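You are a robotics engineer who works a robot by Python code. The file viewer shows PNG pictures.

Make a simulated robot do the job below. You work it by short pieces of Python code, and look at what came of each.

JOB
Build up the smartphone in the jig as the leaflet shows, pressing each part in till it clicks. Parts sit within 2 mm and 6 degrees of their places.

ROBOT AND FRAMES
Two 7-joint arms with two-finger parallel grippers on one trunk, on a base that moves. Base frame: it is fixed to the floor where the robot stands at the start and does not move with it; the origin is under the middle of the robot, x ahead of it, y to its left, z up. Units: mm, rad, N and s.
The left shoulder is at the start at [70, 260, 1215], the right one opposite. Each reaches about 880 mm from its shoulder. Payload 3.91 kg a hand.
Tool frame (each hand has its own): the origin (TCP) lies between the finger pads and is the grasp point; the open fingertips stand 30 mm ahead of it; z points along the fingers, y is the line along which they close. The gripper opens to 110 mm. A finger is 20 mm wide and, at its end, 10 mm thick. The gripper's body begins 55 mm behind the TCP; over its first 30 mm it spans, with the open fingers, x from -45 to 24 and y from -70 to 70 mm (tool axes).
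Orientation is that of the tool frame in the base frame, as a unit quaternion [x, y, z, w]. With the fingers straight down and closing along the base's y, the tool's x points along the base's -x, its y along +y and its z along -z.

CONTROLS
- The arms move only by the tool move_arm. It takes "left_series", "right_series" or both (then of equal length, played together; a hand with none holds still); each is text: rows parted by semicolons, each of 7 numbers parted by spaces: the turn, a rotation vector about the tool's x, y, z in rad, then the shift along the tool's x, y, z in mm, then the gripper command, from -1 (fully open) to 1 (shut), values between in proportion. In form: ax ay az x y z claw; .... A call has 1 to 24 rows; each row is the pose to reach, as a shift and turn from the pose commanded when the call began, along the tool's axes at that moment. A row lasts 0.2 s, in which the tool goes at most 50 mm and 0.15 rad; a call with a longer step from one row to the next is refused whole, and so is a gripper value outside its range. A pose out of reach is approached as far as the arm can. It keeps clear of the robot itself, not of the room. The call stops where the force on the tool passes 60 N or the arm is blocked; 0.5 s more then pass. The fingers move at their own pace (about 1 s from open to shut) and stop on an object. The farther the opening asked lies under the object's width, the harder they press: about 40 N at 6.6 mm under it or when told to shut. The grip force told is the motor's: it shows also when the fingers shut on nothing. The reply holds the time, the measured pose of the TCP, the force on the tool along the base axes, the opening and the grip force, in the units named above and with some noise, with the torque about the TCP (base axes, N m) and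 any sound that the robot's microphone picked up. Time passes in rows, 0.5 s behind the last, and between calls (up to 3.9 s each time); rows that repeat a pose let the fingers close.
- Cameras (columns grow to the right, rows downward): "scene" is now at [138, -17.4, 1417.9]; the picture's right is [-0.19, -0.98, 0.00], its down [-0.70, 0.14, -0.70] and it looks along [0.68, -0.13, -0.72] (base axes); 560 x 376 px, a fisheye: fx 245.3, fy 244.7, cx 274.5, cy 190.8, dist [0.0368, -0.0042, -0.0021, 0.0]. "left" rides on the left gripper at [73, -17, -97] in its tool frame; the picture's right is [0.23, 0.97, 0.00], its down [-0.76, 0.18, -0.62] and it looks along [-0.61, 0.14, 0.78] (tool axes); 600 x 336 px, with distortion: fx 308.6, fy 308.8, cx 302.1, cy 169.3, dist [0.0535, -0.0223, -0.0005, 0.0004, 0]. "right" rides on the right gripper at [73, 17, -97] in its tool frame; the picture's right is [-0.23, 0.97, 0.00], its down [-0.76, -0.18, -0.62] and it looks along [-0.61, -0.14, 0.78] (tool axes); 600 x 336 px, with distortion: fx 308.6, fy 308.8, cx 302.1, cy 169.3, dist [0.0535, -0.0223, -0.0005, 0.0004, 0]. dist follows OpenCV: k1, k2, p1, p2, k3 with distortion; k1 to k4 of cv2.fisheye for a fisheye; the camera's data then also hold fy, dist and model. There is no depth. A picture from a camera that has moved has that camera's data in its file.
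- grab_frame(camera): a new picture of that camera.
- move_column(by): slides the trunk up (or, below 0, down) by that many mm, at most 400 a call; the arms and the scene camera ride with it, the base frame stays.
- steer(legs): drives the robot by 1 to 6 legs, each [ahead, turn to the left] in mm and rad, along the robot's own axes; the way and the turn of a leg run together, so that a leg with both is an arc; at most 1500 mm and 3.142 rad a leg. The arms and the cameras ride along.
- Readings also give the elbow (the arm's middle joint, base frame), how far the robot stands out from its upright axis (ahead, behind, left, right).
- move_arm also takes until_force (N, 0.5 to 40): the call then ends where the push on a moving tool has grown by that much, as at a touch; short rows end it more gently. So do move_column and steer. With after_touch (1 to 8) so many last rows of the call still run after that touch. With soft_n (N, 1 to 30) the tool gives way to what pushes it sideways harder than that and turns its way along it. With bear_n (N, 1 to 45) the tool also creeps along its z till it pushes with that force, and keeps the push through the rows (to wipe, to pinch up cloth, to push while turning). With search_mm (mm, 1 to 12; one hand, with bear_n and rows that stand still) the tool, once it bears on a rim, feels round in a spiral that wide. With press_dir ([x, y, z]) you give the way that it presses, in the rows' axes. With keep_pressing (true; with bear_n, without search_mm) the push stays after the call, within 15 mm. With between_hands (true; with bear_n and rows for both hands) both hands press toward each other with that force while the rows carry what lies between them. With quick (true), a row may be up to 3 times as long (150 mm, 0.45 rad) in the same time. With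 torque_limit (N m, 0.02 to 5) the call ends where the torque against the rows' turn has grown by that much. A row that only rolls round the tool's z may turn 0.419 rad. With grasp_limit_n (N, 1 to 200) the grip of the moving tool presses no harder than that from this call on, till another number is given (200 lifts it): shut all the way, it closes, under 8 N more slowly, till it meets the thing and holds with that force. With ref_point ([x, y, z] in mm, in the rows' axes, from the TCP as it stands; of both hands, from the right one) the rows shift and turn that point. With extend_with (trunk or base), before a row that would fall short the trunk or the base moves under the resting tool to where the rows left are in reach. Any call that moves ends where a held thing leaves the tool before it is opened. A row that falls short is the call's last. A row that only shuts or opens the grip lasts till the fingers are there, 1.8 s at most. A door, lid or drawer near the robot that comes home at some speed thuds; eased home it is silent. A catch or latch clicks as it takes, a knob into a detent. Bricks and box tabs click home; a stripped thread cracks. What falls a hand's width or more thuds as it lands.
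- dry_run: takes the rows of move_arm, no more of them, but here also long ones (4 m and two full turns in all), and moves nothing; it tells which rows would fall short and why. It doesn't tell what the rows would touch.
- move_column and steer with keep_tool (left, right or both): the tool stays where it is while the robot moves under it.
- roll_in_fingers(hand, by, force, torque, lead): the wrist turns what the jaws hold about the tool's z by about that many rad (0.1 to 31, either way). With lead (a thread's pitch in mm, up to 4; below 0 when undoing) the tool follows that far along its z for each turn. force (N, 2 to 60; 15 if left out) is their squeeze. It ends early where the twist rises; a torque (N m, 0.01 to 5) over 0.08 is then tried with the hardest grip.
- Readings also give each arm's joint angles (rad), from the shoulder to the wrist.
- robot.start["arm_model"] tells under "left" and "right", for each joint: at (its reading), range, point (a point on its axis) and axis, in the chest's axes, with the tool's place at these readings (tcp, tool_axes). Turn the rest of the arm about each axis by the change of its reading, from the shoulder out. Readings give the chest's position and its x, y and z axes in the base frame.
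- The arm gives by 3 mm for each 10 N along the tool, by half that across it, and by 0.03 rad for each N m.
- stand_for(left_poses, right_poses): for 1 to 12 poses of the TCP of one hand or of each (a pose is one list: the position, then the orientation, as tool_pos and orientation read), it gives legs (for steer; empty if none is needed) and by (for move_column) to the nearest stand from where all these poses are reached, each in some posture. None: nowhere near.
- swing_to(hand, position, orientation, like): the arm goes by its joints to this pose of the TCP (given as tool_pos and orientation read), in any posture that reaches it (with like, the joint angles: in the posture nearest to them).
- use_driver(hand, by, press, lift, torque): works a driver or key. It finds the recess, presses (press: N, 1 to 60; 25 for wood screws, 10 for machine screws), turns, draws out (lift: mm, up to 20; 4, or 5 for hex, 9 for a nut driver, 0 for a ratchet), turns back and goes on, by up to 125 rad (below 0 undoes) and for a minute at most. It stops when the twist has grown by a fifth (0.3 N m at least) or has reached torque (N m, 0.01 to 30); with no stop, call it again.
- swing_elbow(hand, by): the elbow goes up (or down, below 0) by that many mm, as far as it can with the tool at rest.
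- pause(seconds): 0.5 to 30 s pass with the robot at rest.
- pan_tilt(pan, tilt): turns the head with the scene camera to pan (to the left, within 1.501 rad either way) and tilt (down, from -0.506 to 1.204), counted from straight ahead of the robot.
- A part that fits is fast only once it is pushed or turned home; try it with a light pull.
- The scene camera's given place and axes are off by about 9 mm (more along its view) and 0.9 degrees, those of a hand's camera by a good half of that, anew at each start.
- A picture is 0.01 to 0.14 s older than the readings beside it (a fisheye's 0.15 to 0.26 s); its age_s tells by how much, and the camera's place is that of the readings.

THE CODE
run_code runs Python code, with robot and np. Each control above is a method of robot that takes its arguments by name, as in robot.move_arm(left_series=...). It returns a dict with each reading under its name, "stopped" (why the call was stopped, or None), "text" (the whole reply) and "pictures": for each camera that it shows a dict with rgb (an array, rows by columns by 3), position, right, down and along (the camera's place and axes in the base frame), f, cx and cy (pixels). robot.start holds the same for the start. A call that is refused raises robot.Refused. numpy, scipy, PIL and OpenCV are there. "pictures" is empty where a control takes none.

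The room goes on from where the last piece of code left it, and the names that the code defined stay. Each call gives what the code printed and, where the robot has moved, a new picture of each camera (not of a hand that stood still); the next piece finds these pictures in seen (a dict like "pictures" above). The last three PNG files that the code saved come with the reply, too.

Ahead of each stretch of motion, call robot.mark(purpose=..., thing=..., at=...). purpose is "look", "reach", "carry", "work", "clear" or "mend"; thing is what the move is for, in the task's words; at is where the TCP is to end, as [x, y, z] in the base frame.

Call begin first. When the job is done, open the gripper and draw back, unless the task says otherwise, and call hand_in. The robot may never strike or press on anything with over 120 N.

Request:
begin()

```text
The code runs in /workdir/runs/start0.
time_s: 0.0
left_tool_pos: [569.9, 131.5, 1121.7]
left_orientation: [0.001, 1.0, 0.0, 0.0]
left_wrist_force: [0.2, 0.0, -0.1]
left_moment: [0.02, -0.02, -0.04]
left_finger_gap: 110.1
left_grasp_force: 0.0
left_joint angles: [2.068, 0.213, -1.88, 1.414, -1.459, 0.51, 2.724]
left_elbow: [403.5, 311.2, 1386.3]
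right_tool_pos: [341.2, -181.6, 1194.7]
right_orientation: [0.0, 1.0, 0.002, 0.001]
right_wrist_force: [-0.5, 0.2, -0.6]
right_moment: [-0.01, 0.0, 0.03]
right_finger_gap: 110.3
right_grasp_force: 0.0
right_joint angles: [2.423, 0.55, -1.649, 2.354, -1.271, 0.766, -2.815]
right_elbow: [292.1, -431.5, 1469.9]
trunk travel left (down, up): [-725.0, 215.0]
robot x, y, heading: [-4.8, -1.1, -0.005]
stands out: [621.0, 284.0, 386.0, 497.0]
chest position: [-0.2, -0.3, 1215.3]
chest axes: [[1.0, 0.0, -0.0002], [0.0, 1.0, 0.0001], [0.0002, -0.0001, 1.0]]
head pan, tilt: [-0.195, 0.801]
at 0 s; pictures: scene, right, left
```

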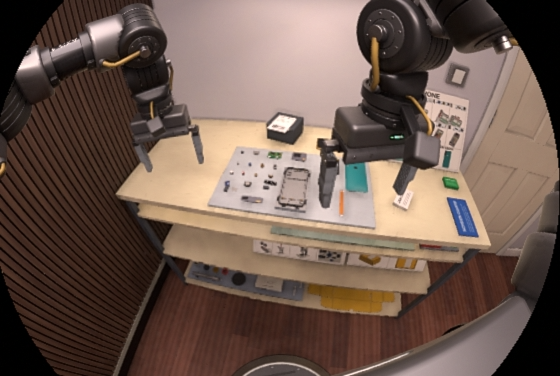

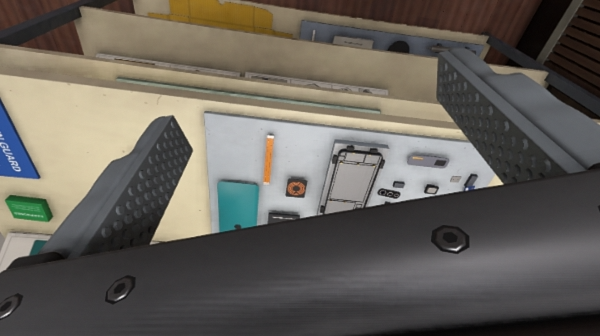

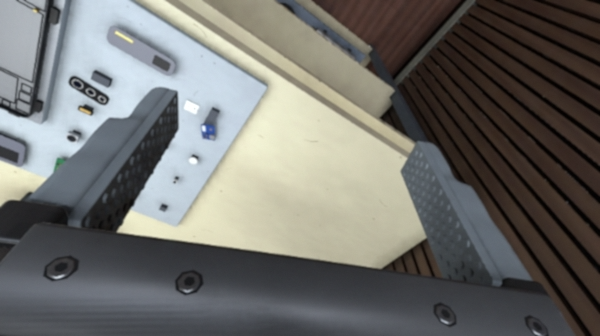

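```python
from PIL import Image
import cv2, json
print(robot.start.keys())
for k,v in robot.start.items():
    if k not in ('pictures','text'): print(k, v)
for k,p in robot.start['pictures'].items():
    print(k, {a:b for a,b in p.items() if a!='rgb'})
im=robot.start['pictures']['scene']['rgb']
Image.fromarray(im[80:260,180:500]).resize((1600,900),Image.LANCZOS).save('a.png')
```

```text
dict_keys(['stopped', 'text', 'time_s', 'left_tool_pos', 'left_orientation', 'left_wrist_force', 'left_moment', 'left_finger_gap', 'left_grasp_force', 'left_joint angles', 'left_elbow', 'right_tool_pos', 'right_orientation', 'right_wrist_force', 'right_moment', 'right_finger_gap', 'right_grasp_force', 'right_joint angles', 'right_elbow', 'trunk travel left (down, up)', 'robot x, y, heading', 'stands out', 'chest position', 'chest axes', 'head pan, tilt', 'pictures', 'arm_model'])
stopped None
time_s 0.0
left_tool_pos [569.9, 131.5, 1121.7]
left_orientation [0.001, 1.0, 0.0, 0.0]
left_wrist_force [0.2, 0.0, -0.1]
left_moment [0.02, -0.02, -0.04]
left_finger_gap 110.1
left_grasp_force 0.0
left_joint angles [2.068, 0.213, -1.88, 1.414, -1.459, 0.51, 2.724]
left_elbow [403.5, 311.2, 1386.3]
right_tool_pos [341.2, -181.6, 1194.7]
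right_orientation [0.0, 1.0, 0.002, 0.001]
right_wrist_force [-0.5, 0.2, -0.6]
right_moment [-0.01, 0.0, 0.03]
right_finger_gap 110.3
right_grasp_force 0.0
right_joint angles [2.423, 0.55, -1.649, 2.354, -1.271, 0.766, -2.815]
right_elbow [292.1, -431.5, 1469.9]
trunk travel left (down, up) [-725.0, 215.0]
robot x, y, heading [-4.8, -1.1, -0.005]
stands out [621.0, 284.0, 386.0, 497.0]
chest position [-0.2, -0.3, 1215.3]
chest axes [[1.0, 0.0, -0.0002], [0.0, 1.0, 0.0001], [0.0002, -0.0001, 1.0]]
head pan, tilt [-0.195, 0.801]
arm_model {'left': {'at': [2.06787, 0.21258, -1.88007, 1.41337, -1.45997, 0.50894, 2.72394], 'range': [[-1.15192, 2.96706], [-0.40143, 2.56563], [-2.56563, 2.56563], [0.03491, 2.51327], [-1.46608, 1.46608], [-2.00713, 2.00713], [-3.00197, 3.00197]], 'point': [[69.8, 187.9, 0.1], [69.8, 260.2, 0.1], [167.3, 284.2, 53.0], [404.9, 311.2, 171.2], [534.6, 116.4, 163.9], [569.1, 131.7, 96.2], [569.2, 131.7, 41.2]], 'axis': [[0.0, -1.0, 0.0001], [-0.477, 0.0, 0.8789], [-0.8591, -0.211, -0.4662], [0.3979, 0.2974, -0.8679], [-0.7981, -0.3543, -0.4874], [-0.4056, 0.914, -0.0002], [-0.0002, 0.0001, 1.0]], 'slides': [False, False, False, False, False, False, False], 'tcp': [569.2, 131.7, -93.8], 'tool_axes': [[-1.0, 0.0001, -0.0002], [0.0001, 1.0, -0.0001], [0.0002, -0.0001, -1.0]]}, 'right': {'at': [2.42287, 0.55048, -1.64899, 2.35427, -1.2706, 0.7662, -2.81591], 'range': [[-1.15192, 2.96706], [-0.40143, 2.56563], [-2.56563, 2.56563], [0.03491, 2.51327], [-1.46608, 1.46608], [-2.00713, 2.00713], [-3.00197, 3.00197]], 'point': [[69.8, -187.7, 0.1], [69.8, -260.1, 0.1], [133.5, -319.5, 72.9], [294.5, -431.7, 253.5], [289.9, -199.2, 226.0], [340.9, -181.9, 170.3], [341.0, -181.8, 115.3]], 'axis': [[0.0, -1.0, 0.0001], [0.7528, 0.0, -0.6582], [0.561, -0.5231, 0.6416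], [-0.7236, 0.0666, 0.687], [0.6812, 0.2291, 0.6953], [-0.3201, 0.9474, 0.0014], [0.0021, 0.0022, -1.0]], 'slides': [False, False, False, False, False, False, False], 'tcp': [341.3, -181.5, -19.7], 'tool_axes': [[-1.0, -0.0002, -0.0021], [-0.0002, 1.0, 0.0022], [0.0021, 0.0022, -1.0]]}}
scene {'position': array([ 138. ,  -17.4, 1417.9]), 'right': array([-0.1935, -0.9811,  0.    ]), 'down': array([-0.7049,  0.1391, -0.6955]), 'along': array([ 0.6824, -0.1346, -0.7185]), 'f': 245.3, 'cx': 274.5, 'cy': 190.8, 'fy': 244.7, 'dist': array([ 0.0368, -0.0042, -0.0021,  0.    ]), 'model': 'fisheye', 'age_s': 0.205}
right {'position': array([ 268.1, -163.8, 1294.4]), 'right': array([0.2276, 0.9738, 0.0022]), 'down': array([ 0.7602, -0.1791,  0.6245]), 'along': array([ 0.6086, -0.1404, -0.781 ]), 'f': 308.6, 'cx': 302.1, 'cy': 169.3, 'fy': 308.8, 'dist': array([ 0.0535, -0.0223, -0.0005,  0.0004,  0.    ]), 'model': 'radial', 'age_s': 0.057}
left {'position': array([ 495.8,  114.6, 1218.2]), 'right': array([-0.2283,  0.9736, -0.0024]), 'down': array([0.7611, 0.18  , 0.6231]), 'along': array([ 0.6071,  0.1404, -0.7821]), 'f': 308.6, 'cx': 302.1, 'cy': 169.3, 'fy': 308.8, 'dist': array([ 0.0535, -0.0223, -0.0005,  0.0004,  0.    ]), 'model': 'radial', 'age_s': 0.036}
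at 0 s; pictures: a.png
```

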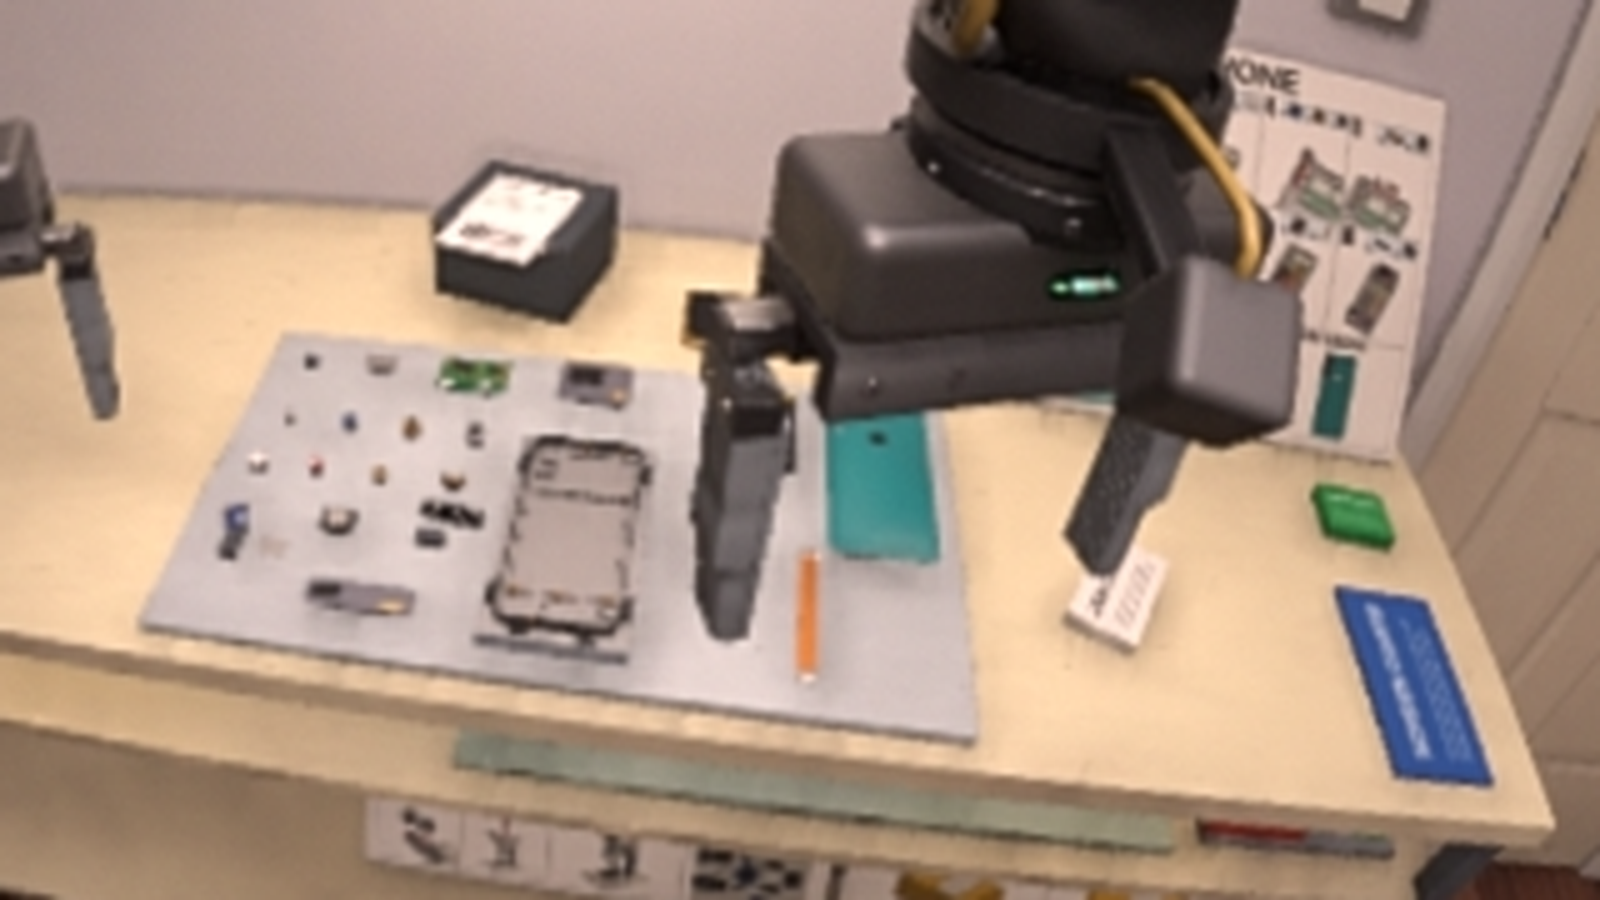

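```python
from scipy.spatial.transform import Rotation as Rot
def Kof(p): return np.array([[p['f'],0,p['cx']],[0,p.get('fy',p['f']),p['cy']],[0,0,1.]])
def Rof(p):
    R=np.array([p['right'],p['down'],p['along']],float).T
    U,S,Vt=np.linalg.svd(R); return U@Vt
def rays(p,uv):
    uv=np.array(uv,float).reshape(-1,1,2)
    if p.get('model')=='fisheye': n=cv2.fisheye.undistortPoints(uv,Kof(p),np.array(p['dist'],float))
    else: n=cv2.undistortPointsIter(uv,Kof(p),np.array(p['dist'],float),None,None,(3,50,1e-9))
    n=n.reshape(-1,2); d=np.c_[n,np.ones(len(n))]@Rof(p).T
    return d/np.linalg.norm(d,axis=1)[:,None]
def proj(p,P):
    P=np.array(P,float).reshape(-1,3); c=(P-p['position'])@Rof(p)
    if p.get('model')=='fisheye':
        r=np.hypot(c[:,0],c[:,1]); th=np.arctan2(r,c[:,2]); k=p['dist']
        td=th*(1+k[0]*th**2+k[1]*th**4+k[2]*th**6+k[3]*th**8); s=td/np.maximum(r,1e-9)
        return np.c_[p['f']*c[:,0]*s+p['cx'],p['fy']*c[:,1]*s+p['cy']]
    x=c[:,0]/c[:,2]; y=c[:,1]/c[:,2]; k1,k2,p1,p2,k3=p['dist']; r2=x*x+y*y
    ra=1+k1*r2+k2*r2*r2+k3*r2**3
    xd=x*ra+2*p1*x*y+p2*(r2+2*x*x); yd=y*ra+p1*(r2+2*y*y)+2*p2*x*y
    return np.c_[p['f']*xd+p['cx'],p['fy']*yd+p['cy']]
def onz(p,uv,z):
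    d=rays(p,uv); t=(z-p['position'][2])/d[:,2]
    return p['position']+d*t[:,None]
def tri(obs):
    A=np.zeros((3,3)); b=np.zeros(3)
    for p,uv in obs:
        d=rays(p,uv)[0]; M=np.eye(3)-np.outer(d,d); A+=M; b+=M@p['position']
    X=np.linalg.solve(A,b)
    return X,[np.round(proj(p,X)[0]-uv,1) for p,uv in obs]
np.set_printoptions(precision=2,suppress=True,linewidth=160)
S0=robot.start['pictures']
# mat corners
print(tri([(S0['scene'],(208.3,205.5)),(S0['left'],(267,85))]))
print(tri([(S0['scene'],(236.5,147)),(S0['left'],(177,225))]))
print(tri([(S0['scene'],(375,227.5)),(S0['right'],(204,111))]))
print(tri([(S0['scene'],(252,199)),(S0['right'],(428,160)),(S0['left'],(141,50))]))
```

```text
(array([676.31, 101.27, 822.16]), [array([-1.6,  1. ]), array([-4.4,  1.2])])
(array([1021.64,  -23.05,  796.29]), [array([ 0., -0.]), array([ 0. , -0.1])])
(array([ 426.18, -333.32,  929.65]), [array([-0.7, -0.5]), array([-1.6, -1.1])])
(array([638.71, -34.49, 867.87]), [array([-4. ,  0.8]), array([-5.4,  4.8]), array([-2.6, -7. ])])
at 0 s; pictures: none, as the robot has not moved
```

```python
def ortho(p,z,x0,x1,y0,y1,s,interp=cv2.INTER_CUBIC):
    # picture up = +x, left = +y ; s px per mm
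    xs=x1-(np.arange(int((x1-x0)*s))+.5)/s; ys=y1-(np.arange(int((y1-y0)*s))+.5)/s
    X,Y=np.meshgrid(xs,ys,indexing='ij')
    uv=proj(p,np.c_[X.ravel(),Y.ravel(),np.full(X.size,z)]).reshape(X.shape+(2,)).astype(np.float32)
    return cv2.remap(p['rgb'],uv[...,0],uv[...,1],interp)
for z in (820,850,880):
    print(z)
    print(onz(S0['scene'],[(208.3,205.5),(236.5,147),(375,227.5),(293,187),(490,246),(117,194),(459,171)],z))
    print(onz(S0['left'],[(267,85),(177,225),(141,50)],z), onz(S0['right'],[(204,111),(428,160)],z))
Image.fromarray(ortho(S0['scene'],850,200,1200,-900,500,1)).save('a.png')
```

```text
820
[[ 681.9    96.41  820.  ]
 [ 987.72  -22.8   820.  ]
 [ 488.58 -405.9   820.  ]
 [ 711.44 -195.56  820.  ]
 [ 291.9  -823.09  820.  ]
 [ 805.65  464.72  820.  ]
 [ 666.69 -977.04  820.  ]]
[[674.22 106.75 820.  ]
 [992.27 -15.38 820.  ]
 [666.29 -52.65 820.  ]] [[ 476.15 -382.52  820.  ]
 [ 670.78  -10.11  820.  ]]
850
[[ 654.61   90.7   850.  ]
 [ 945.09  -22.53  850.  ]
 [ 470.99 -386.41  850.  ]
 [ 682.66 -186.62  850.  ]
 [ 284.18 -782.66  850.  ]
 [ 772.15  440.53  850.  ]
 [ 640.17 -928.89  850.  ]]
[[660.78 107.34 850.  ]
 [954.87  -5.59 850.  ]
 [653.44 -40.05 850.  ]] [[ 463.   -368.69  850.  ]
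 [ 645.32  -19.83  850.  ]]
880
[[ 627.32   84.99  880.  ]
 [ 902.45  -22.26  880.  ]
 [ 453.4  -366.92  880.  ]
 [ 653.89 -177.68  880.  ]
 [ 276.46 -742.24  880.  ]
 [ 738.65  416.34  880.  ]
 [ 613.64 -880.74  880.  ]]
[[647.33 107.93 880.  ]
 [917.46   4.2  880.  ]
 [640.6  -27.45 880.  ]] [[ 449.84 -354.86  880.  ]
 [ 619.85  -29.55  880.  ]]
at 0 s; pictures: a.png
```

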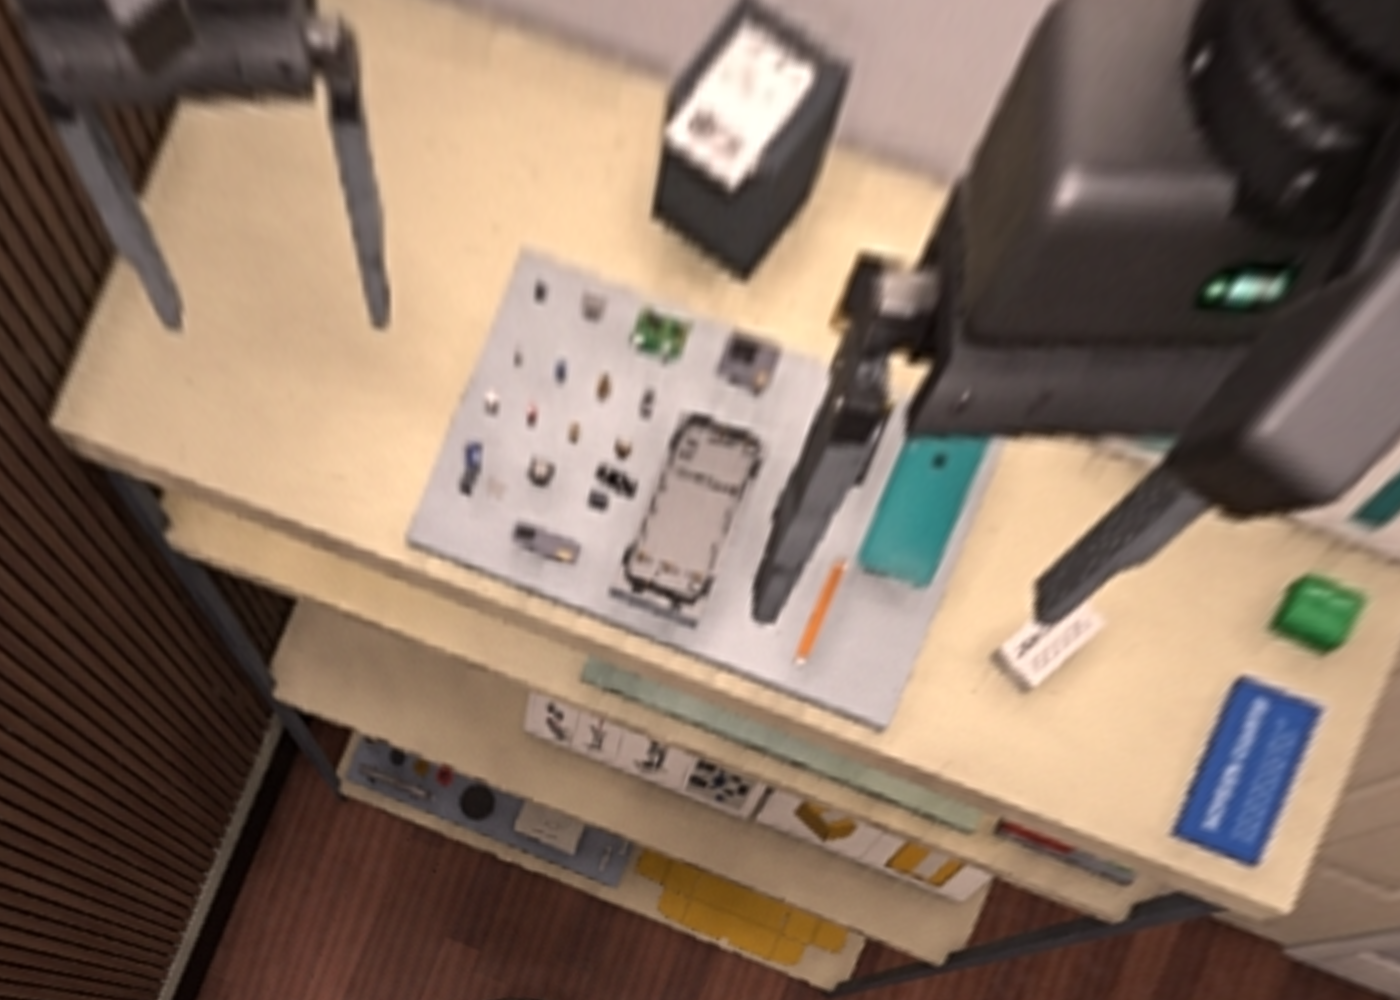

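```python
import pickle,os
LOG=[]
def brief(r,h=None):
    ks=['stopped','time_s']
    for hh in ([h] if h else ['left','right']):
        ks+= [hh+'_tool_pos',hh+'_orientation',hh+'_wrist_force',hh+'_finger_gap',hh+'_grasp_force']
    print({k:r.get(k) for k in ks})
robot.mark(purpose="reach",thing="smartphone jig",at=[766,-79,1122])
r=robot.steer(legs=[[185,0],[0,-0.378]])
print(r['text'])
```

```text
time_s: 3.1
left_tool_pos: [760.6, -90.1, 1120.3]
left_orientation: [0.188, 0.982, 0.0, 0.0]
left_wrist_force: [-0.3, -0.6, 0.5]
left_moment: [0.04, 0.0, 0.02]
left_finger_gap: 110.1
left_grasp_force: 0.0
left_joint angles: [2.066, 0.213, -1.878, 1.414, -1.461, 0.508, 2.724]
left_elbow: [676.8, 139.9, 1385.2]
right_tool_pos: [433.7, -296.6, 1195.0]
right_orientation: [0.188, 0.982, 0.002, 0.001]
right_wrist_force: [0.7, 0.7, 0.4]
right_moment: [0.02, -0.02, -0.01]
right_finger_gap: 110.3
right_grasp_force: 0.0
right_joint angles: [2.423, 0.55, -1.649, 2.353, -1.272, 0.766, -2.819]
right_elbow: [298.5, -509.7, 1467.7]
trunk travel left (down, up): [-725.0, 215.0]
robot x, y, heading: [183.2, -1.5, -0.378]
stands out: [621.0, 284.0, 385.0, 498.0]
chest position: [183.3, -1.0, 1214.8]
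chest axes: [[0.9291, -0.3697, -0.0004], [0.3697, 0.9291, 0.0008], [0.0001, -0.0009, 1.0]]
head pan, tilt: [-0.195, 0.801]
at 3 s; pictures: scene, right, left
```

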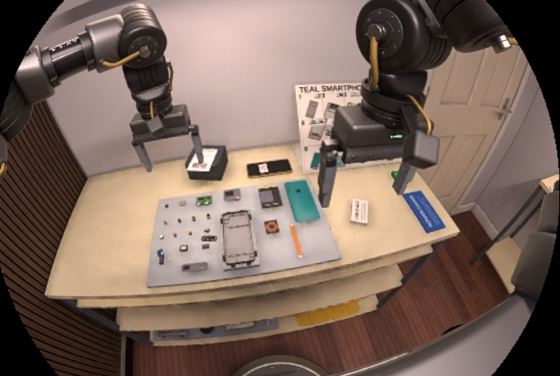

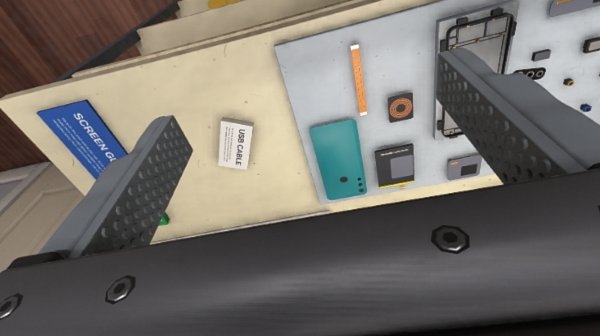

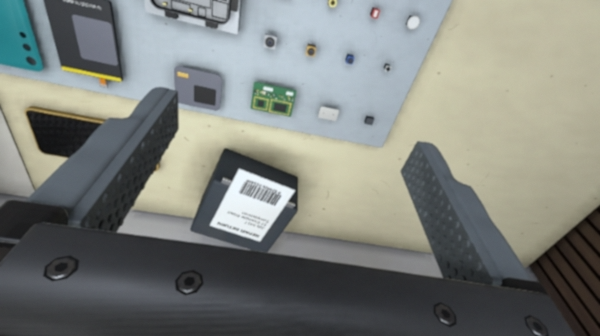

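```python
S1=dict(seen)
def big(im,box,k,name,rot=0):
    x0,y0,x1,y1=box
    a=cv2.resize(im[y0:y1,x0:x1],None,fx=k,fy=k,interpolation=cv2.INTER_CUBIC)
    if rot: a=np.rot90(a,rot)
    Image.fromarray(np.ascontiguousarray(a)).save(name)
big(S1['scene']['rgb'],(130,70,470,300),4.5,'a.png')
print('far-left',tri([(S0['left'],(177,225)),(S1['left'],(383,147))]))
print('near-right',tri([(S0['right'],(204,111)),(S1['right'],(274,44))]))
print('coil',tri([(S0['right'],(296,187)),(S1['right'],(400.5,106.5))]))
print('white',tri([(S0['left'],(194,159.5)),(S1['left'],(413,21.5))]))
print('black',tri([(S0['left'],(164,207)),(S1['left'],(369.5,120))]))
print('nearleft scene',tri([(S0['scene'],(208.3,205.5)),(S1['scene'],(147.5,286)),(S0['left'],(267,85))]))
```

```text
far-left (array([946.75,  -2.97, 857.21]), [array([0.2, 0.4]), array([-0.3, -0.4])])
near-right (array([ 454.19, -356.1 ,  873.55]), [array([1.5, 0.7]), array([-1.8, -0.2])])
coil (array([ 625.76, -256.19,  884.74]), [array([0.8, 0.6]), array([-1.2, -0.3])])
white (array([786.57,  24.27, 865.84]), [array([-0.3, -0.5]), array([0.6, 0.5])])
black (array([898.13, -21.2 , 862.98]), [array([-0.2, -0.3]), array([0.3, 0.3])])
nearleft scene (array([673.98, 101.54, 824.59]), [array([-1.8,  1.1]), array([ 0.1, -0.6]), array([-4.1,  0.4])])
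at 3 s; pictures: a.png
```

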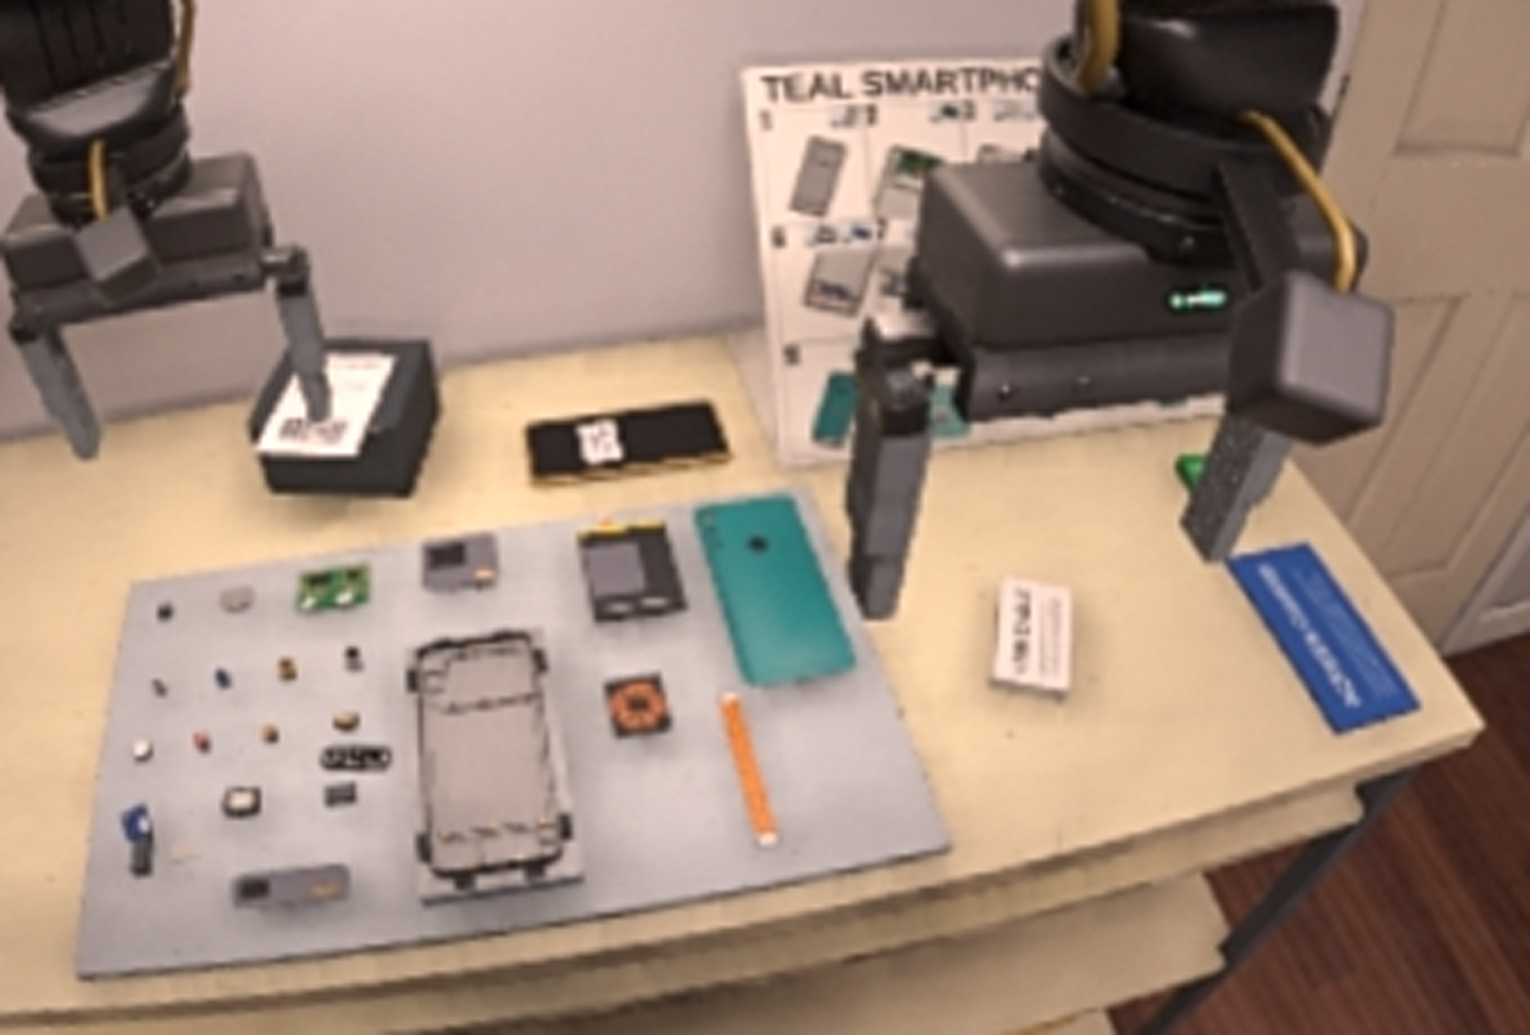

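```python
HD=-0.378; O=np.array([183.3,-1.0,0]); RW=Rot.from_euler('z',HD).as_matrix()
def W(P): return (np.array(P,float)-O)@RW
def B(p): return np.array(p,float)@RW.T+O
bl=onz(S1['scene'],[(303.3,173.3)],860)[0]; br=onz(S0['scene'],[(459,171)],860)[0]
print(W(bl),W(br))
for nm,uv in dict(jig=(239,239),matNL=(147.5,286),matFL=(159,199),matNR=(341,259),matFR=(308,178),tblR=(459,234),tblL=(47,296),tblFar=(290,145)).items(): print(nm,W(onz(S1['scene'],[uv],860)[0]))
d=rays(S1['scene'],[(295,85)])[0]; c=S1['scene']['position']
for z in (1050,1100,1150,1200): print(W(c+d*(z-c[2])/d[2]))
d=rays(S0['scene'],[(469,100)])[0]; c=S0['scene']['position']
for z in (1050,1100,1150,1200): print(W(c+d*(z-c[2])/d[2]))
```

```text
[ 729.92 -234.82  860.  ] [ 752.92 -682.12  860.  ]
jig [508.04   7.14 860.  ]
matNL [399.93 259.06 860.  ]
matFL [704.33 256.64 860.  ]
matNR [ 392.75 -242.79  860.  ]
matFR [ 704.1  -243.87  860.  ]
tblR [ 362.78 -664.09  860.  ]
tblL [376.27 613.45 860.  ]
tblFar [ 900.93 -230.22  860.  ]
[1047.56 -280.73 1050.  ]
[ 923.9  -244.96 1100.  ]
[ 800.25 -209.2  1150.  ]
[ 676.59 -173.43 1200.  ]
[1144.79 -840.09 1050.  ]
[ 984.31 -730.26 1100.  ]
[ 823.82 -620.43 1150.  ]
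[ 663.34 -510.6  1200.  ]
at 3 s; pictures: none, as the robot has not moved
```

```python
from scipy.spatial.transform import Slerp
ST={'r':r}
GR={'left':-1.0,'right':-1.0}
def upd(r):
    for k,v in r.items():
        if k not in('pictures',): ST[k]=v
    return r
upd(r)
def pose(h):
    return np.array(ST[h+'_tool_pos'],float),Rot.from_quat(ST[h+'_orientation']).as_matrix()
RD=np.array([[-1,0,0],[0,1,0],[0,0,-1.]])
def ori(yaw=0,pitch=0,roll=0):
    # in bench frame: yaw about z (deg), pitch: fingers tilt toward ahead, roll about tool x
    return RW@Rot.from_euler('z',yaw,degrees=True).as_matrix()@Rot.from_euler('y',-pitch,degrees=True).as_matrix()@RD@Rot.from_euler('x',roll,degrees=True).as_matrix()
def g_of(gap): return float(np.clip(1-2*gap/110.,-1,1))
def plan(h,wps,v=40,w=0.12,blend=0.25,n=None,start=None):
    # wps: list of (pos base, R, grip or None)
    p0,R0=start or pose(h); P=[p0];Rs=[R0];G=[GR[h]]
    for p,R,g in wps:
        P.append(np.array(p,float) if p is not None else P[-1]); Rs.append(R if R is not None else Rs[-1]); G.append(G[-1] if g is None else g)
    c=[0]
    for i in range(1,len(P)):
        a=np.linalg.norm(Rot.from_matrix(Rs[i-1].T@Rs[i]).as_rotvec())
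        c.append(c[-1]+max(np.linalg.norm(P[i]-P[i-1])/v,a/w,0.05))
    c=np.array(c); T=c[-1]
    if n is None: n=int(np.ceil(T+1.5))
    n=max(n,1)
    # trapezoid timing
    t=np.linspace(0,1,401); ta=min(0.5,1.5/n); vel=np.minimum(1,np.minimum(t,1-t)/ta+0.02); s=np.cumsum(vel); s=(s-s[0])/(s[-1]-s[0])
    ss=np.interp(np.arange(1,n+1)/n,t,s)*T
    sl=Slerp(c,Rot.from_matrix(np.array(Rs))); P=np.array(P); out=[]
    for x in ss:
        b=min(blend*2,x,T-x); xs=np.clip(x+np.linspace(-b,b,9),0,T)
        p=np.array([np.interp(xs,c,P[:,k]).mean() for k in range(3)])
        R=sl(min(x,T)).as_matrix(); g=np.interp(x,c,G)
        out.append(np.r_[Rot.from_matrix(R0.T@R).as_rotvec(),R0.T@(p-p0),g])
    return np.array(out)
def ser(rows): return '; '.join(' '.join('%.5f'%x for x in r) for r in rows)
def run(h,rows,**kw):
    r=robot.move_arm(**{h+'_series':ser(rows)},**kw); GR[h]=float(rows[-1][6]); upd(r); return r
def dry(h,rows):
    r=robot.dry_run(**{h+'_series':ser(rows)}); print(r['text']); return r
def show(h):
    p,R=pose(h); e=Rot.from_matrix(RW.T@R@RD.T).as_euler('ZYX',degrees=True)
    print(h,'W',W(p),'ypr',e,'F',ST[h+'_wrist_force'],'gap',ST[h+'_finger_gap'],'gf',ST[h+'_grasp_force'],'stop',ST['stopped'],'t',ST['time_s'],'q',ST[h+'_joint angles'])
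show('left');show('right')
rows=plan('right',[(B([585,-455,1085]),ori(0,48),None)])
print(len(rows)); dry('right',rows)
```

```text
left W [ 569.43  130.25 1120.3 ] ypr [-0.02  0.    0.  ] F [-0.3, -0.6, 0.5] gap 110.1 gf 0.0 stop None t 3.1 q [2.066, 0.213, -1.878, 1.414, -1.461, 0.508, 2.724]
right W [ 341.82 -182.32 1195.  ] ypr [-0.02 -0.07  0.25] F [0.7, 0.7, 0.4] gap 110.3 gf 0.0 stop None t 3.1 q [2.423, 0.55, -1.649, 2.353, -1.272, 0.766, -2.819]
12
right hand would fall short: row 4, 5, 6, 7, 8, 9, 10, 11, 12 (row 4: joint 5, 7 at its end (1 is at the shoulder); short by 35.0 mm and 0.07 rad; another posture of the arm reaches the last pose; with extend_with the robot looks for a place from which the rows are in reach)
at 3 s; pictures: scene
```

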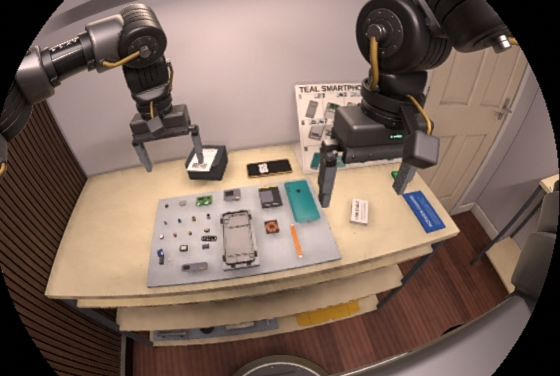

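```python
from scipy.optimize import least_squares
AM=robot.start['arm_model']
def fk(h,q,full=False):
    m=AM[h]; R=np.eye(3); t=np.zeros(3); pts=[]
    for i in range(7):
        a=np.array(m['axis'][i]); a=a/np.linalg.norm(a); p=np.array(m['point'][i])
        pts.append(R@p+t)
        Ri=Rot.from_rotvec(a*(q[i]-m['at'][i])).as_matrix(); ti=p-Ri@p
        t=R@ti+t; R=R@Ri
    P=R@np.array(m['tcp'])+t; Rt=R@np.array(m['tool_axes']).T
    C=np.array(ST['chest position']); CA=np.array(ST['chest axes']).T
    if full: return C+CA@P,CA@Rt,[C+CA@x for x in pts]
    return C+CA@P,CA@Rt
for h in ('left','right'):
    p,R=fk(h,ST[h+'_joint angles']); print(p-pose(h)[0],Rot.from_matrix(R.T@pose(h)[1]).as_rotvec())
def ik(h,p,R,q0,wq=0.5,mar=0.0):
    rg=np.array(AM[h]['range']); lo=rg[:,0]+mar; hi=rg[:,1]-mar; q0=np.clip(q0,lo+1e-4,hi-1e-4)
    def f(q):
        P,Rt=fk(h,q); return np.r_[P-p,300*Rot.from_matrix(R.T@Rt).as_rotvec(),wq*(q-q0)]
    s=least_squares(f,q0,bounds=(lo,hi),max_nfev=60); return s.x,np.linalg.norm(s.fun[:6])
for yaw,pit in [(0,48),(-20,48),(-30,48),(-45,48),(0,30),(-20,30)]:
    for pos in ([585,-455,1085],[585,-350,1085]):
        q,e=ik('right',B(pos),ori(yaw,pit),ST['right_joint angles']); print(yaw,pit,pos,q,round(e,1))
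for yaw in (0,-45,-90,-135,-180):
    q=np.array(ST['right_joint angles']); q[6]-=np.radians(yaw)
    q,e=ik('right',B([510,0,900]),ori(yaw),q); print('R',yaw,q,round(e,1),W(fk('right',q,True)[2][3]))
for yaw in (90,45,0,-45,-90,-135,-180):
    q=np.array(ST['left_joint angles']); q[6]+=np.radians(yaw)
    q,e=ik('left',B([510,0,900]),ori(yaw),q); print('L',yaw,q,round(e,1),W(fk('left',q,True)[2][3]))
```

```text
[-0.13  1.03  0.04] [ 0. -0. -0.]
[-0.07  0.69  0.06] [-0.  0.  0.]
0 48 [585, -455, 1085] [ 2.09  0.88 -2.1   2.36 -1.47 -0.8  -3.  ] 121.9
0 48 [585, -350, 1085] [ 2.01  0.76 -1.94  2.33 -1.47 -0.72 -3.  ] 69.6
-20 48 [585, -455, 1085] [ 2.35  0.71 -2.57  2.15 -1.06 -0.62 -3.  ] 50.1
-20 48 [585, -350, 1085] [ 2.15  0.7  -2.18  2.13 -1.28 -0.57 -3.  ] 0.0
-30 48 [585, -455, 1085] [ 2.34  0.72 -2.57  2.05 -1.06 -0.54 -3.  ] 13.3
-30 48 [585, -350, 1085] [ 2.13  0.59 -2.18  2.08 -1.42 -0.51 -2.74] 0.0
-45 48 [585, -455, 1085] [ 2.16  0.72 -2.29  1.93 -1.42 -0.49 -2.77] 0.0
-45 48 [585, -350, 1085] [ 2.16  0.41 -2.3   1.98 -1.47 -0.34 -2.45] 0.0
0 30 [585, -455, 1085] [ 2.39  0.61 -2.57  2.25 -1.04 -0.42 -3.  ] 149.4
0 30 [585, -350, 1085] [ 2.41  0.44 -2.57  2.19 -0.87 -0.29 -3.  ] 96.2
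-20 30 [585, -455, 1085] [ 2.39  0.65 -2.57  2.05 -1.04 -0.24 -3.  ] 80.5
-20 30 [585, -350, 1085] [ 2.39  0.49 -2.57  2.01 -0.9  -0.11 -3.  ] 23.9
R 0 [ 1.88 -0.15 -2.3   1.54 -0.8   0.32 -3.  ] 0.0 [ 428.94 -179.51 1306.98]
R -45 [ 1.78 -0.09 -2.12  1.51 -1.01  0.24 -2.32] 0.0 [ 439.26 -199.8  1276.77]
R -90 [ 1.78 -0.09 -2.12  1.51 -1.01  0.24 -1.53] 0.0 [ 439.26 -199.79 1276.77]
R -135 [ 1.78 -0.09 -2.12  1.51 -1.01  0.24 -0.75] 0.0 [ 439.26 -199.79 1276.77]
R -180 [ 1.78 -0.09 -2.12  1.51 -1.01  0.24  0.04] 0.0 [ 439.26 -199.8  1276.77]
L 90 [ 1.31 -0.38 -0.12  0.03 -1.1  -1.53  3.  ] 107.8 [ 415.63  115.45 1153.85]
L 45 [ 1.46 -0.4  -1.9   0.3  -1.47  0.32  3.  ] 93.6 [ 403.45   85.06 1167.08]
L 0 [ 1.55 -0.02 -1.71  1.41 -1.43 -0.    3.  ] 0.0 [ 447.6   223.12 1201.22]
L -45 [ 1.66 -0.04 -1.91  1.46 -1.24  0.13  2.29] 0.0 [ 446.34  215.74 1238.3 ]
L -90 [ 1.66 -0.04 -1.91  1.46 -1.24  0.13  1.51] 0.0 [ 446.34  215.75 1238.31]
L -135 [ 1.66 -0.04 -1.91  1.46 -1.24  0.13  0.72] 0.0 [ 446.34  215.77 1238.31]
L -180 [ 1.66 -0.04 -1.91  1.46 -1.24  0.13 -0.06] 0.0 [ 446.35  215.79 1238.31]
at 3 s; pictures: none, as the robot has not moved
```

```python
def camT(h):
    s=1 if h=='right' else -1
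    # nominal mount from the reported data
    p=S1[h]; P,R=np.array(r[h+'_tool_pos']),Rot.from_quat(r[h+'_orientation']).as_matrix()
    return R.T@(p['position']-P),R.T@Rof(p)
CT={h:camT(h) for h in('left','right')}
print(CT)
def lookpose(h,cam,target,roll,uv=(302,110)):
    t,Rc=CT[h]; dc=np.array([(uv[0]-302.1)/308.6,(uv[1]-169.3)/308.8,1]); dc/=np.linalg.norm(dc)
    z=np.array(target,float)-cam; z/=np.linalg.norm(z); x=np.cross(z,[0,0,1.]); x/=np.linalg.norm(x); y=np.cross(z,x)
    Rv=np.c_[x,y,z]@Rot.from_euler('z',roll,degrees=True).as_matrix()
    A=Rot.align_vectors([[0,0,1]],[dc])[0].as_matrix()
    Rcam=Rv@A; R=Rcam@Rc.T
    return cam-R@t,R
rng=np.random.default_rng(0)
for roll in (0,45,90,135,180,-135,-90,-45):
    p,R=lookpose('right',B([480,-450,1100]),B([780,-450,1000]),roll)
    best=None
    for k in range(8):
        q0=np.array(ST['right_joint angles'])+(rng.normal(size=7)*0.7 if k else 0); q0[6]=rng.uniform(-3,1)
        q,e=ik('right',p,R,q0,mar=0.1)
        if e<1:
            d=np.abs(q-ST['right_joint angles'])[:6].sum()
            if best is None or d<best[0]: best=(d,q)
    print(roll,W(p),R[:,2]@RW,R[:,0]@RW,best)
```

```text
{'left': (array([ 73.61, -16.77, -96.7 ]), array([[ 0.23, -0.76, -0.61],
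       [ 0.97,  0.18,  0.14],
       [-0.  , -0.62,  0.78]])), 'right': (array([ 73.27,  17.74, -98.21]), array([[-0.23, -0.76, -0.61],
       [ 0.97, -0.18, -0.14],
       [ 0.  , -0.62,  0.78]]))}
0 [ 589.17 -449.39 1041.6 ] [ 0.99 -0.    0.16] [-0.16  0.23  0.96] (np.float64(6.132411681958237), array([ 0.9 ,  1.22, -1.64,  1.94,  1.04, -0.44, -2.39]))
45 [ 591.24 -434.8  1047.81] [ 0.94 -0.33  0.03] [-0.19 -0.45  0.87] (np.float64(4.444481702342543), array([ 1.84,  0.76, -2.47,  2.07, -1.23, -1.75,  0.88]))
90 [ 595.96 -429.11 1061.99] [ 0.84 -0.47 -0.28] [-0.36 -0.86  0.36] (np.float64(6.108749325380223), array([ 1.14,  1.11, -1.44,  2.14,  0.3 , -1.51, -0.58]))
135 [ 600.58 -435.66 1075.83] [ 0.73 -0.33 -0.59] [-0.57 -0.77 -0.28] (np.float64(3.0568400497714845), array([ 2.  ,  0.95, -2.02,  2.03, -1.25, -0.75,  1.78]))
180 [ 602.38 -450.61 1081.22] [ 0.69  0.   -0.72] [-0.7  -0.23 -0.67] (np.float64(3.116322544689236), array([ 1.95,  1.17, -1.84,  1.89, -1.  , -0.33,  1.99]))
-135 [ 600.3  -465.2  1075.01] [ 0.74  0.33 -0.59] [-0.67  0.45 -0.59] None
-90 [ 595.58 -470.89 1060.83] [ 0.84  0.47 -0.28] [-0.5   0.86 -0.07] None
-45 [ 590.96 -464.34 1046.99] [0.94 0.33 0.03] [-0.29  0.77  0.57] (np.float64(5.527830965621075), array([ 1.29,  1.38, -1.93,  1.82,  0.66, -0.05, -2.74]))
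at 3 s; pictures: none, as the robot has not moved
```

```python
for cam in ([500,-290,1090],[490,-340,1090]):
  for roll in (180,160,140,120,100):
    p,R=lookpose('right',B(cam),B([780,-440,1000]),roll)
    q,e=ik('right',p,R,ST['right_joint angles'],mar=0.03)
    rows=plan('right',[(p,R,None)])
    print(cam,roll,W(p),q,round(e,1),len(rows),robot.dry_run(right_series=ser(rows))['text'][:150])
```

```text
[500, -290, 1090] 180 [ 608.23 -348.67 1076.83] [ 2.28  0.41 -2.54  2.03 -1.05 -0.44 -2.97] 11.2 10 right hand would fall short: row 10 (row 10: joint 3, 7 at its end (1 is at the shoulder); short by 16.0 mm and 0.035 rad; another posture of the arm 
[500, -290, 1090] 160 [ 611.36 -342.21 1075.82] [ 2.21  0.22 -2.54  2.02 -1.26 -0.39 -2.97] 36.1 10 right hand would fall short: row 4, 5, 6, 7, 8, 9, 10 (row 4: joint 3, 7 at its end (1 is at the shoulder); short by 21.0 mm and 0.052 rad; another po
[500, -290, 1090] 140 [ 613.55 -336.13 1072.5 ] [ 2.14  0.08 -2.54  2.06 -1.44 -0.36 -2.97] 66.2 10 right hand would fall short: row 3, 4, 5, 6, 7, 8, 9, 10 (row 3: joint 7 at its end (1 is at the shoulder); short by 27.0 mm and 0.07 rad; another pos
[500, -290, 1090] 120 [ 614.53 -331.18 1067.29] [ 2.19 -0.08 -2.54  2.19 -1.44 -0.23 -2.97] 122.9 12 right hand would fall short: row 3, 4, 5, 6, 7, 8, 9, 10, 11, 12 (row 3: joint 7 at its end (1 is at the shoulder); short by 26.0 mm and 0.087 rad; an
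[500, -290, 1090] 100 [ 614.17 -327.95 1060.8 ] [ 2.24 -0.29 -2.54  2.37 -1.44 -0.1  -2.97] 177.1 14 right hand would fall short: row 3, 4, 5, 6, 7, 8, 9, 10, 11, 12, 13, 14 (row 3: joint 7 at its end (1 is at the shoulder); short by 25.0 mm and 0.105
[490, -340, 1090] 180 [ 606.06 -380.67 1075.68] [ 2.27  0.47 -2.54  2.14 -1.09 -0.6  -2.97] 56.1 11 right hand would fall short: row 4, 5, 6, 7, 8, 9, 10, 11 (row 4: joint 5, 7 at its end (1 is at the shoulder); short by 12.0 mm and 0.017 rad; anothe
[490, -340, 1090] 160 [ 608.12 -373.78 1074.68] [ 2.19  0.31 -2.54  2.16 -1.32 -0.6  -2.97] 65.6 11 right hand would fall short: row 3, 4, 5, 6, 7, 8, 9, 10, 11 (row 3: joint 5, 7 at its end (1 is at the shoulder); short by 8.0 mm and 0.017 rad; anot
[490, -340, 1090] 140 [ 609.29 -367.43 1071.37] [ 2.16  0.16 -2.54  2.19 -1.44 -0.52 -2.97] 85.7 11 right hand would fall short: row 3, 4, 5, 6, 7, 8, 9, 10, 11 (row 3: joint 5, 7 at its end (1 is at the shoulder); short by 25.0 mm and 0.07 rad; anot
[490, -340, 1090] 120 [ 609.42 -362.37 1066.17] [ 2.22 -0.04 -2.54  2.31 -1.44 -0.34 -2.97] 138.4 12 right hand would fall short: row 3, 4, 5, 6, 7, 8, 9, 10, 11, 12 (row 3: joint 5, 7 at its end (1 is at the shoulder); short by 31.0 mm and 0.105 rad;
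[490, -340, 1090] 100 [ 608.5  -359.22 1059.7 ] [ 2.27 -0.28 -2.54  2.48 -1.44 -0.19 -2.97] 187.0 15 right hand would fall short: row 3, 4, 5, 6, 7, 8, 9, 10, 11, 12, 13, 14, 15 (row 3: joint 5, 7 at its end (1 is at the shoulder); short by 22.0 mm an
at 3 s; pictures: scene
```

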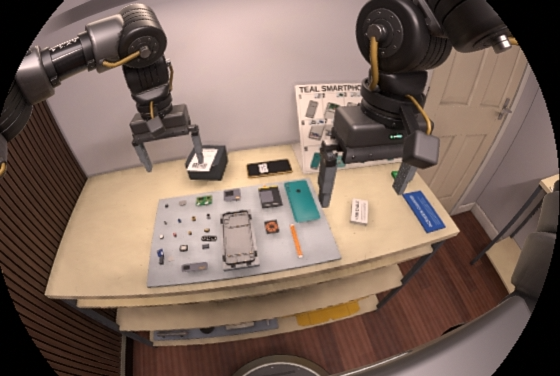

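```python
for cam in ([500,-340,1090],[490,-420,1090]):
  for roll in (200,220,240,270,300,330,360):
    p,R=lookpose('right',B(cam),B([780,-440,1000]),roll)
    q,e=ik('right',p,R,ST['right_joint angles'],mar=0.03)
    rows=plan('right',[(p,R,None)],w=0.135)
    print(cam,roll,W(p),q,round(e,1),len(rows),robot.dry_run(right_series=ser(rows))['text'][:150] if len(rows)<25 else '')
```

```text
[500, -340, 1090] 200 [ 612.7  -388.44 1073.23] [ 2.3   0.64 -2.54  2.1  -0.87 -0.58 -2.97] 49.8 11 right hand would fall short: row 6, 7, 8, 9, 10, 11 (row 6: joint 5, 7 at its end (1 is at the shoulder); short by 40.0 mm and 0.087 rad; another post
[500, -340, 1090] 220 [ 609.58 -393.89 1069.58] [ 2.31  0.82 -2.54  2.1  -0.65 -0.61 -2.97] 42.9 11 right hand would fall short: row 7, 8, 9, 10, 11 (row 7: joint 3, 7 at its end (1 is at the shoulder); short by 20.0 mm and 0.052 rad; another posture
[500, -340, 1090] 240 [ 606.51 -397.57 1064.13] [ 2.27  0.99 -2.54  2.1  -0.4  -0.63 -2.97] 38.8 12 right hand would fall short: row 9, 10, 11, 12 (row 9: joint 3, 7 at its end (1 is at the shoulder); short by 25.0 mm and 0.087 rad; another posture o
[500, -340, 1090] 270 [ 602.8  -398.89 1054.06] [ 2.09  1.15 -2.54  2.08  0.12 -0.65 -2.97] 34.8 15 right hand would fall short: row 11, 12, 13, 14, 15 (row 11: joint 7 at its end (1 is at the shoulder); short by 8.0 mm and 0.035 rad; another posture
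[500, -340, 1090] 300 [ 601.02 -394.96 1044.14] [ 1.76  1.11 -2.54  2.01  0.86 -0.66 -2.97] 25.2 19 right hand would fall short: row 14, 15, 16, 17, 18, 19 (row 14: joint 7 at its end (1 is at the shoulder); short by 9.0 mm and 0.052 rad; another pos
[500, -340, 1090] 330 [ 601.64 -386.83 1037.04] [ 1.38  0.97 -2.33  1.94  1.44 -0.75 -2.97] 19.3 22 right hand would fall short: row 16, 17, 18, 19, 20, 21, 22 (row 16: joint 7 at its end (1 is at the shoulder); short by 15.0 mm and 0.122 rad; anothe
[500, -340, 1090] 360 [ 604.5  -376.67 1034.66] [ 1.94 -0.37 -2.54  2.48 -1.44  0.28 -2.97] 585.8 25 
[490, -420, 1090] 200 [ 611.5  -436.11 1072.46] [ 2.31  0.67 -2.54  2.23 -0.94 -0.7  -2.97] 137.0 12 right hand would fall short: row 4, 5, 6, 7, 8, 9, 10, 11, 12 (row 4: joint 5, 7 at its end (1 is at the shoulder); short by 35.0 mm and 0.07 rad; ano
[490, -420, 1090] 220 [ 609.95 -442.2  1068.82] [ 2.36  0.84 -2.54  2.15 -0.71 -0.54 -2.97] 133.8 12 right hand would fall short: row 4, 5, 6, 7, 8, 9, 10, 11, 12 (row 4: joint 5, 7 at its end (1 is at the shoulder); short by 14.0 mm and 0.035 rad; an
[490, -420, 1090] 240 [ 607.96 -446.57 1063.38] [ 2.35  1.01 -2.54  2.03 -0.47 -0.37 -2.97] 119.8 12 right hand would fall short: row 5, 6, 7, 8, 9, 10, 11, 12 (row 5: joint 5, 7 at its end (1 is at the shoulder); short by 30.0 mm and 0.087 rad; anoth
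[490, -420, 1090] 270 [ 604.68 -448.84 1053.32] [ 2.07  1.22 -2.54  1.75  0.19  0.01 -2.97] 64.9 14 right hand would fall short: row 7, 8, 9, 10, 11, 12, 13, 14 (row 7: joint 7 at its end (1 is at the shoulder); short by 33.0 mm and 0.14 rad; another
[490, -420, 1090] 300 [ 601.84 -445.54 1043.43] [ 1.38  1.35 -1.99  1.85  0.56 -0.11 -2.97] 0.0 17 right hand would fall short: row 10, 11, 12, 13, 14, 15, 16 (row 10: joint 3, 7 at its end (1 is at the shoulder); short by 10.0 mm and 0.052 rad; ano
[490, -420, 1090] 330 [ 600.19 -437.54 1036.34] [ 1.09  1.25 -1.83  1.87  0.91 -0.29 -2.7 ] 0.0 21 every row is in reach
[490, -420, 1090] 360 [ 600.18 -426.99 1033.96] [ 0.83  1.11 -1.56  1.93  1.14 -0.51 -2.54] 0.0 24 every row is in reach
at 3 s; pictures: scene
```

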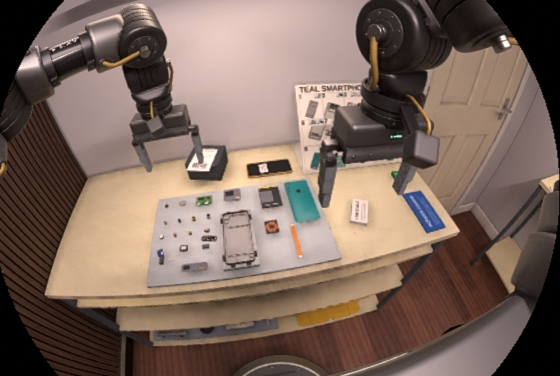

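```python
p,R=lookpose('right',B([490,-430,1090]),B([780,-450,1005]),0)
rows=plan('right',[(p,R,None)],w=0.138)
print(len(rows),rows[-1])
q=np.array(ST['right_joint angles']); p0,R0=pose('right'); zmin=1e9
for x in rows:
    q,e=ik('right',p0+R0@x[3:6],R0@Rot.from_rotvec(x[:3]).as_matrix(),q)
    pts=fk('right',q,True)[2]; zmin=min(zmin,min(pp[2] for pp in pts))
print(q,e,zmin,[W(x) for x in pts])
t=robot.dry_run(right_series=ser(rows))['text']; print(t)
if t.startswith('every') and zmin>940:
    robot.mark(purpose="look",thing="leaflet",at=list(map(float,p)))
    r1=run('right',rows); show('right')
```

```text
24 [  -2.33   -0.35    1.92 -259.12 -255.33  158.51   -1.  ]
[ 1.13  1.1  -1.99  1.88  1.3  -0.54 -2.45] 7.07438172075996e-05 960.7293440683391 [array([  69.66, -187.74, 1214.72]), array([  69.61, -260.14, 1214.67]), array([ 116.06, -361.28, 1192.39]), array([ 241.9 , -584.4 , 1118.21]), array([ 353.12, -451.52,  960.73]), array([ 415.32, -424.02,  997.85]), array([ 469.08, -427.77, 1008.81])]
every row is in reach
right W [ 599.28 -436.44 1036.3 ] ypr [-54.31  72.57 131.01] F [0.1, 0.2, 0.0] gap 110.3 gf 0.0 stop None t 8.4 q [1.107, 1.11, -1.957, 1.895, 1.285, -0.541, -2.464]
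at 8 s; pictures: scene, right
```

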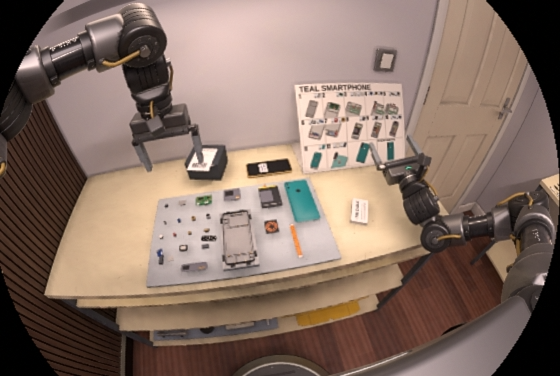

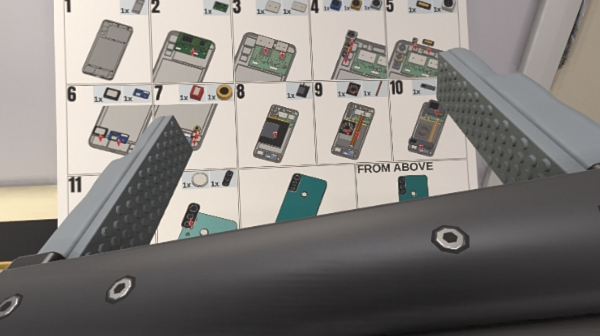

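```python
def snap(c,n=6):
    ims=[];ps=[]
    for i in range(n):
        g=robot.grab_frame(camera=c); p=g['pictures'][c]; ims.append(p['rgb'].astype(np.float32)); ps.append(p)
    o=dict(ps[-1]); o['rgb']=np.clip(np.mean(ims,0)+.5,0,255).astype(np.uint8); o['f32']=np.mean(ims,0)
    for k in('position','right','down','along'): o[k]=np.mean([p[k] for p in ps],0)
    o['pstd']=np.std([p['position'] for p in ps],0); o['istd']=np.std(ims,0).mean(); o['g']={k:v for k,v in g.items() if k!='pictures'}
    return o
L1=snap('right'); print(L1['pstd'],L1['istd'],L1['g'])
S2=snap('scene')
big(L1['rgb'],(50,0,270,170),7,'a.png')
big(L1['rgb'],(260,0,480,170),7,'b.png')
big(S2['rgb'],(285,75,415,180),10,'c.png')
```

```text
[0. 0. 0.] 4.6871104 {'stopped': None, 'text': 'taken', 'taken': ''}
at 8 s; pictures: a.png, b.png, c.png
```

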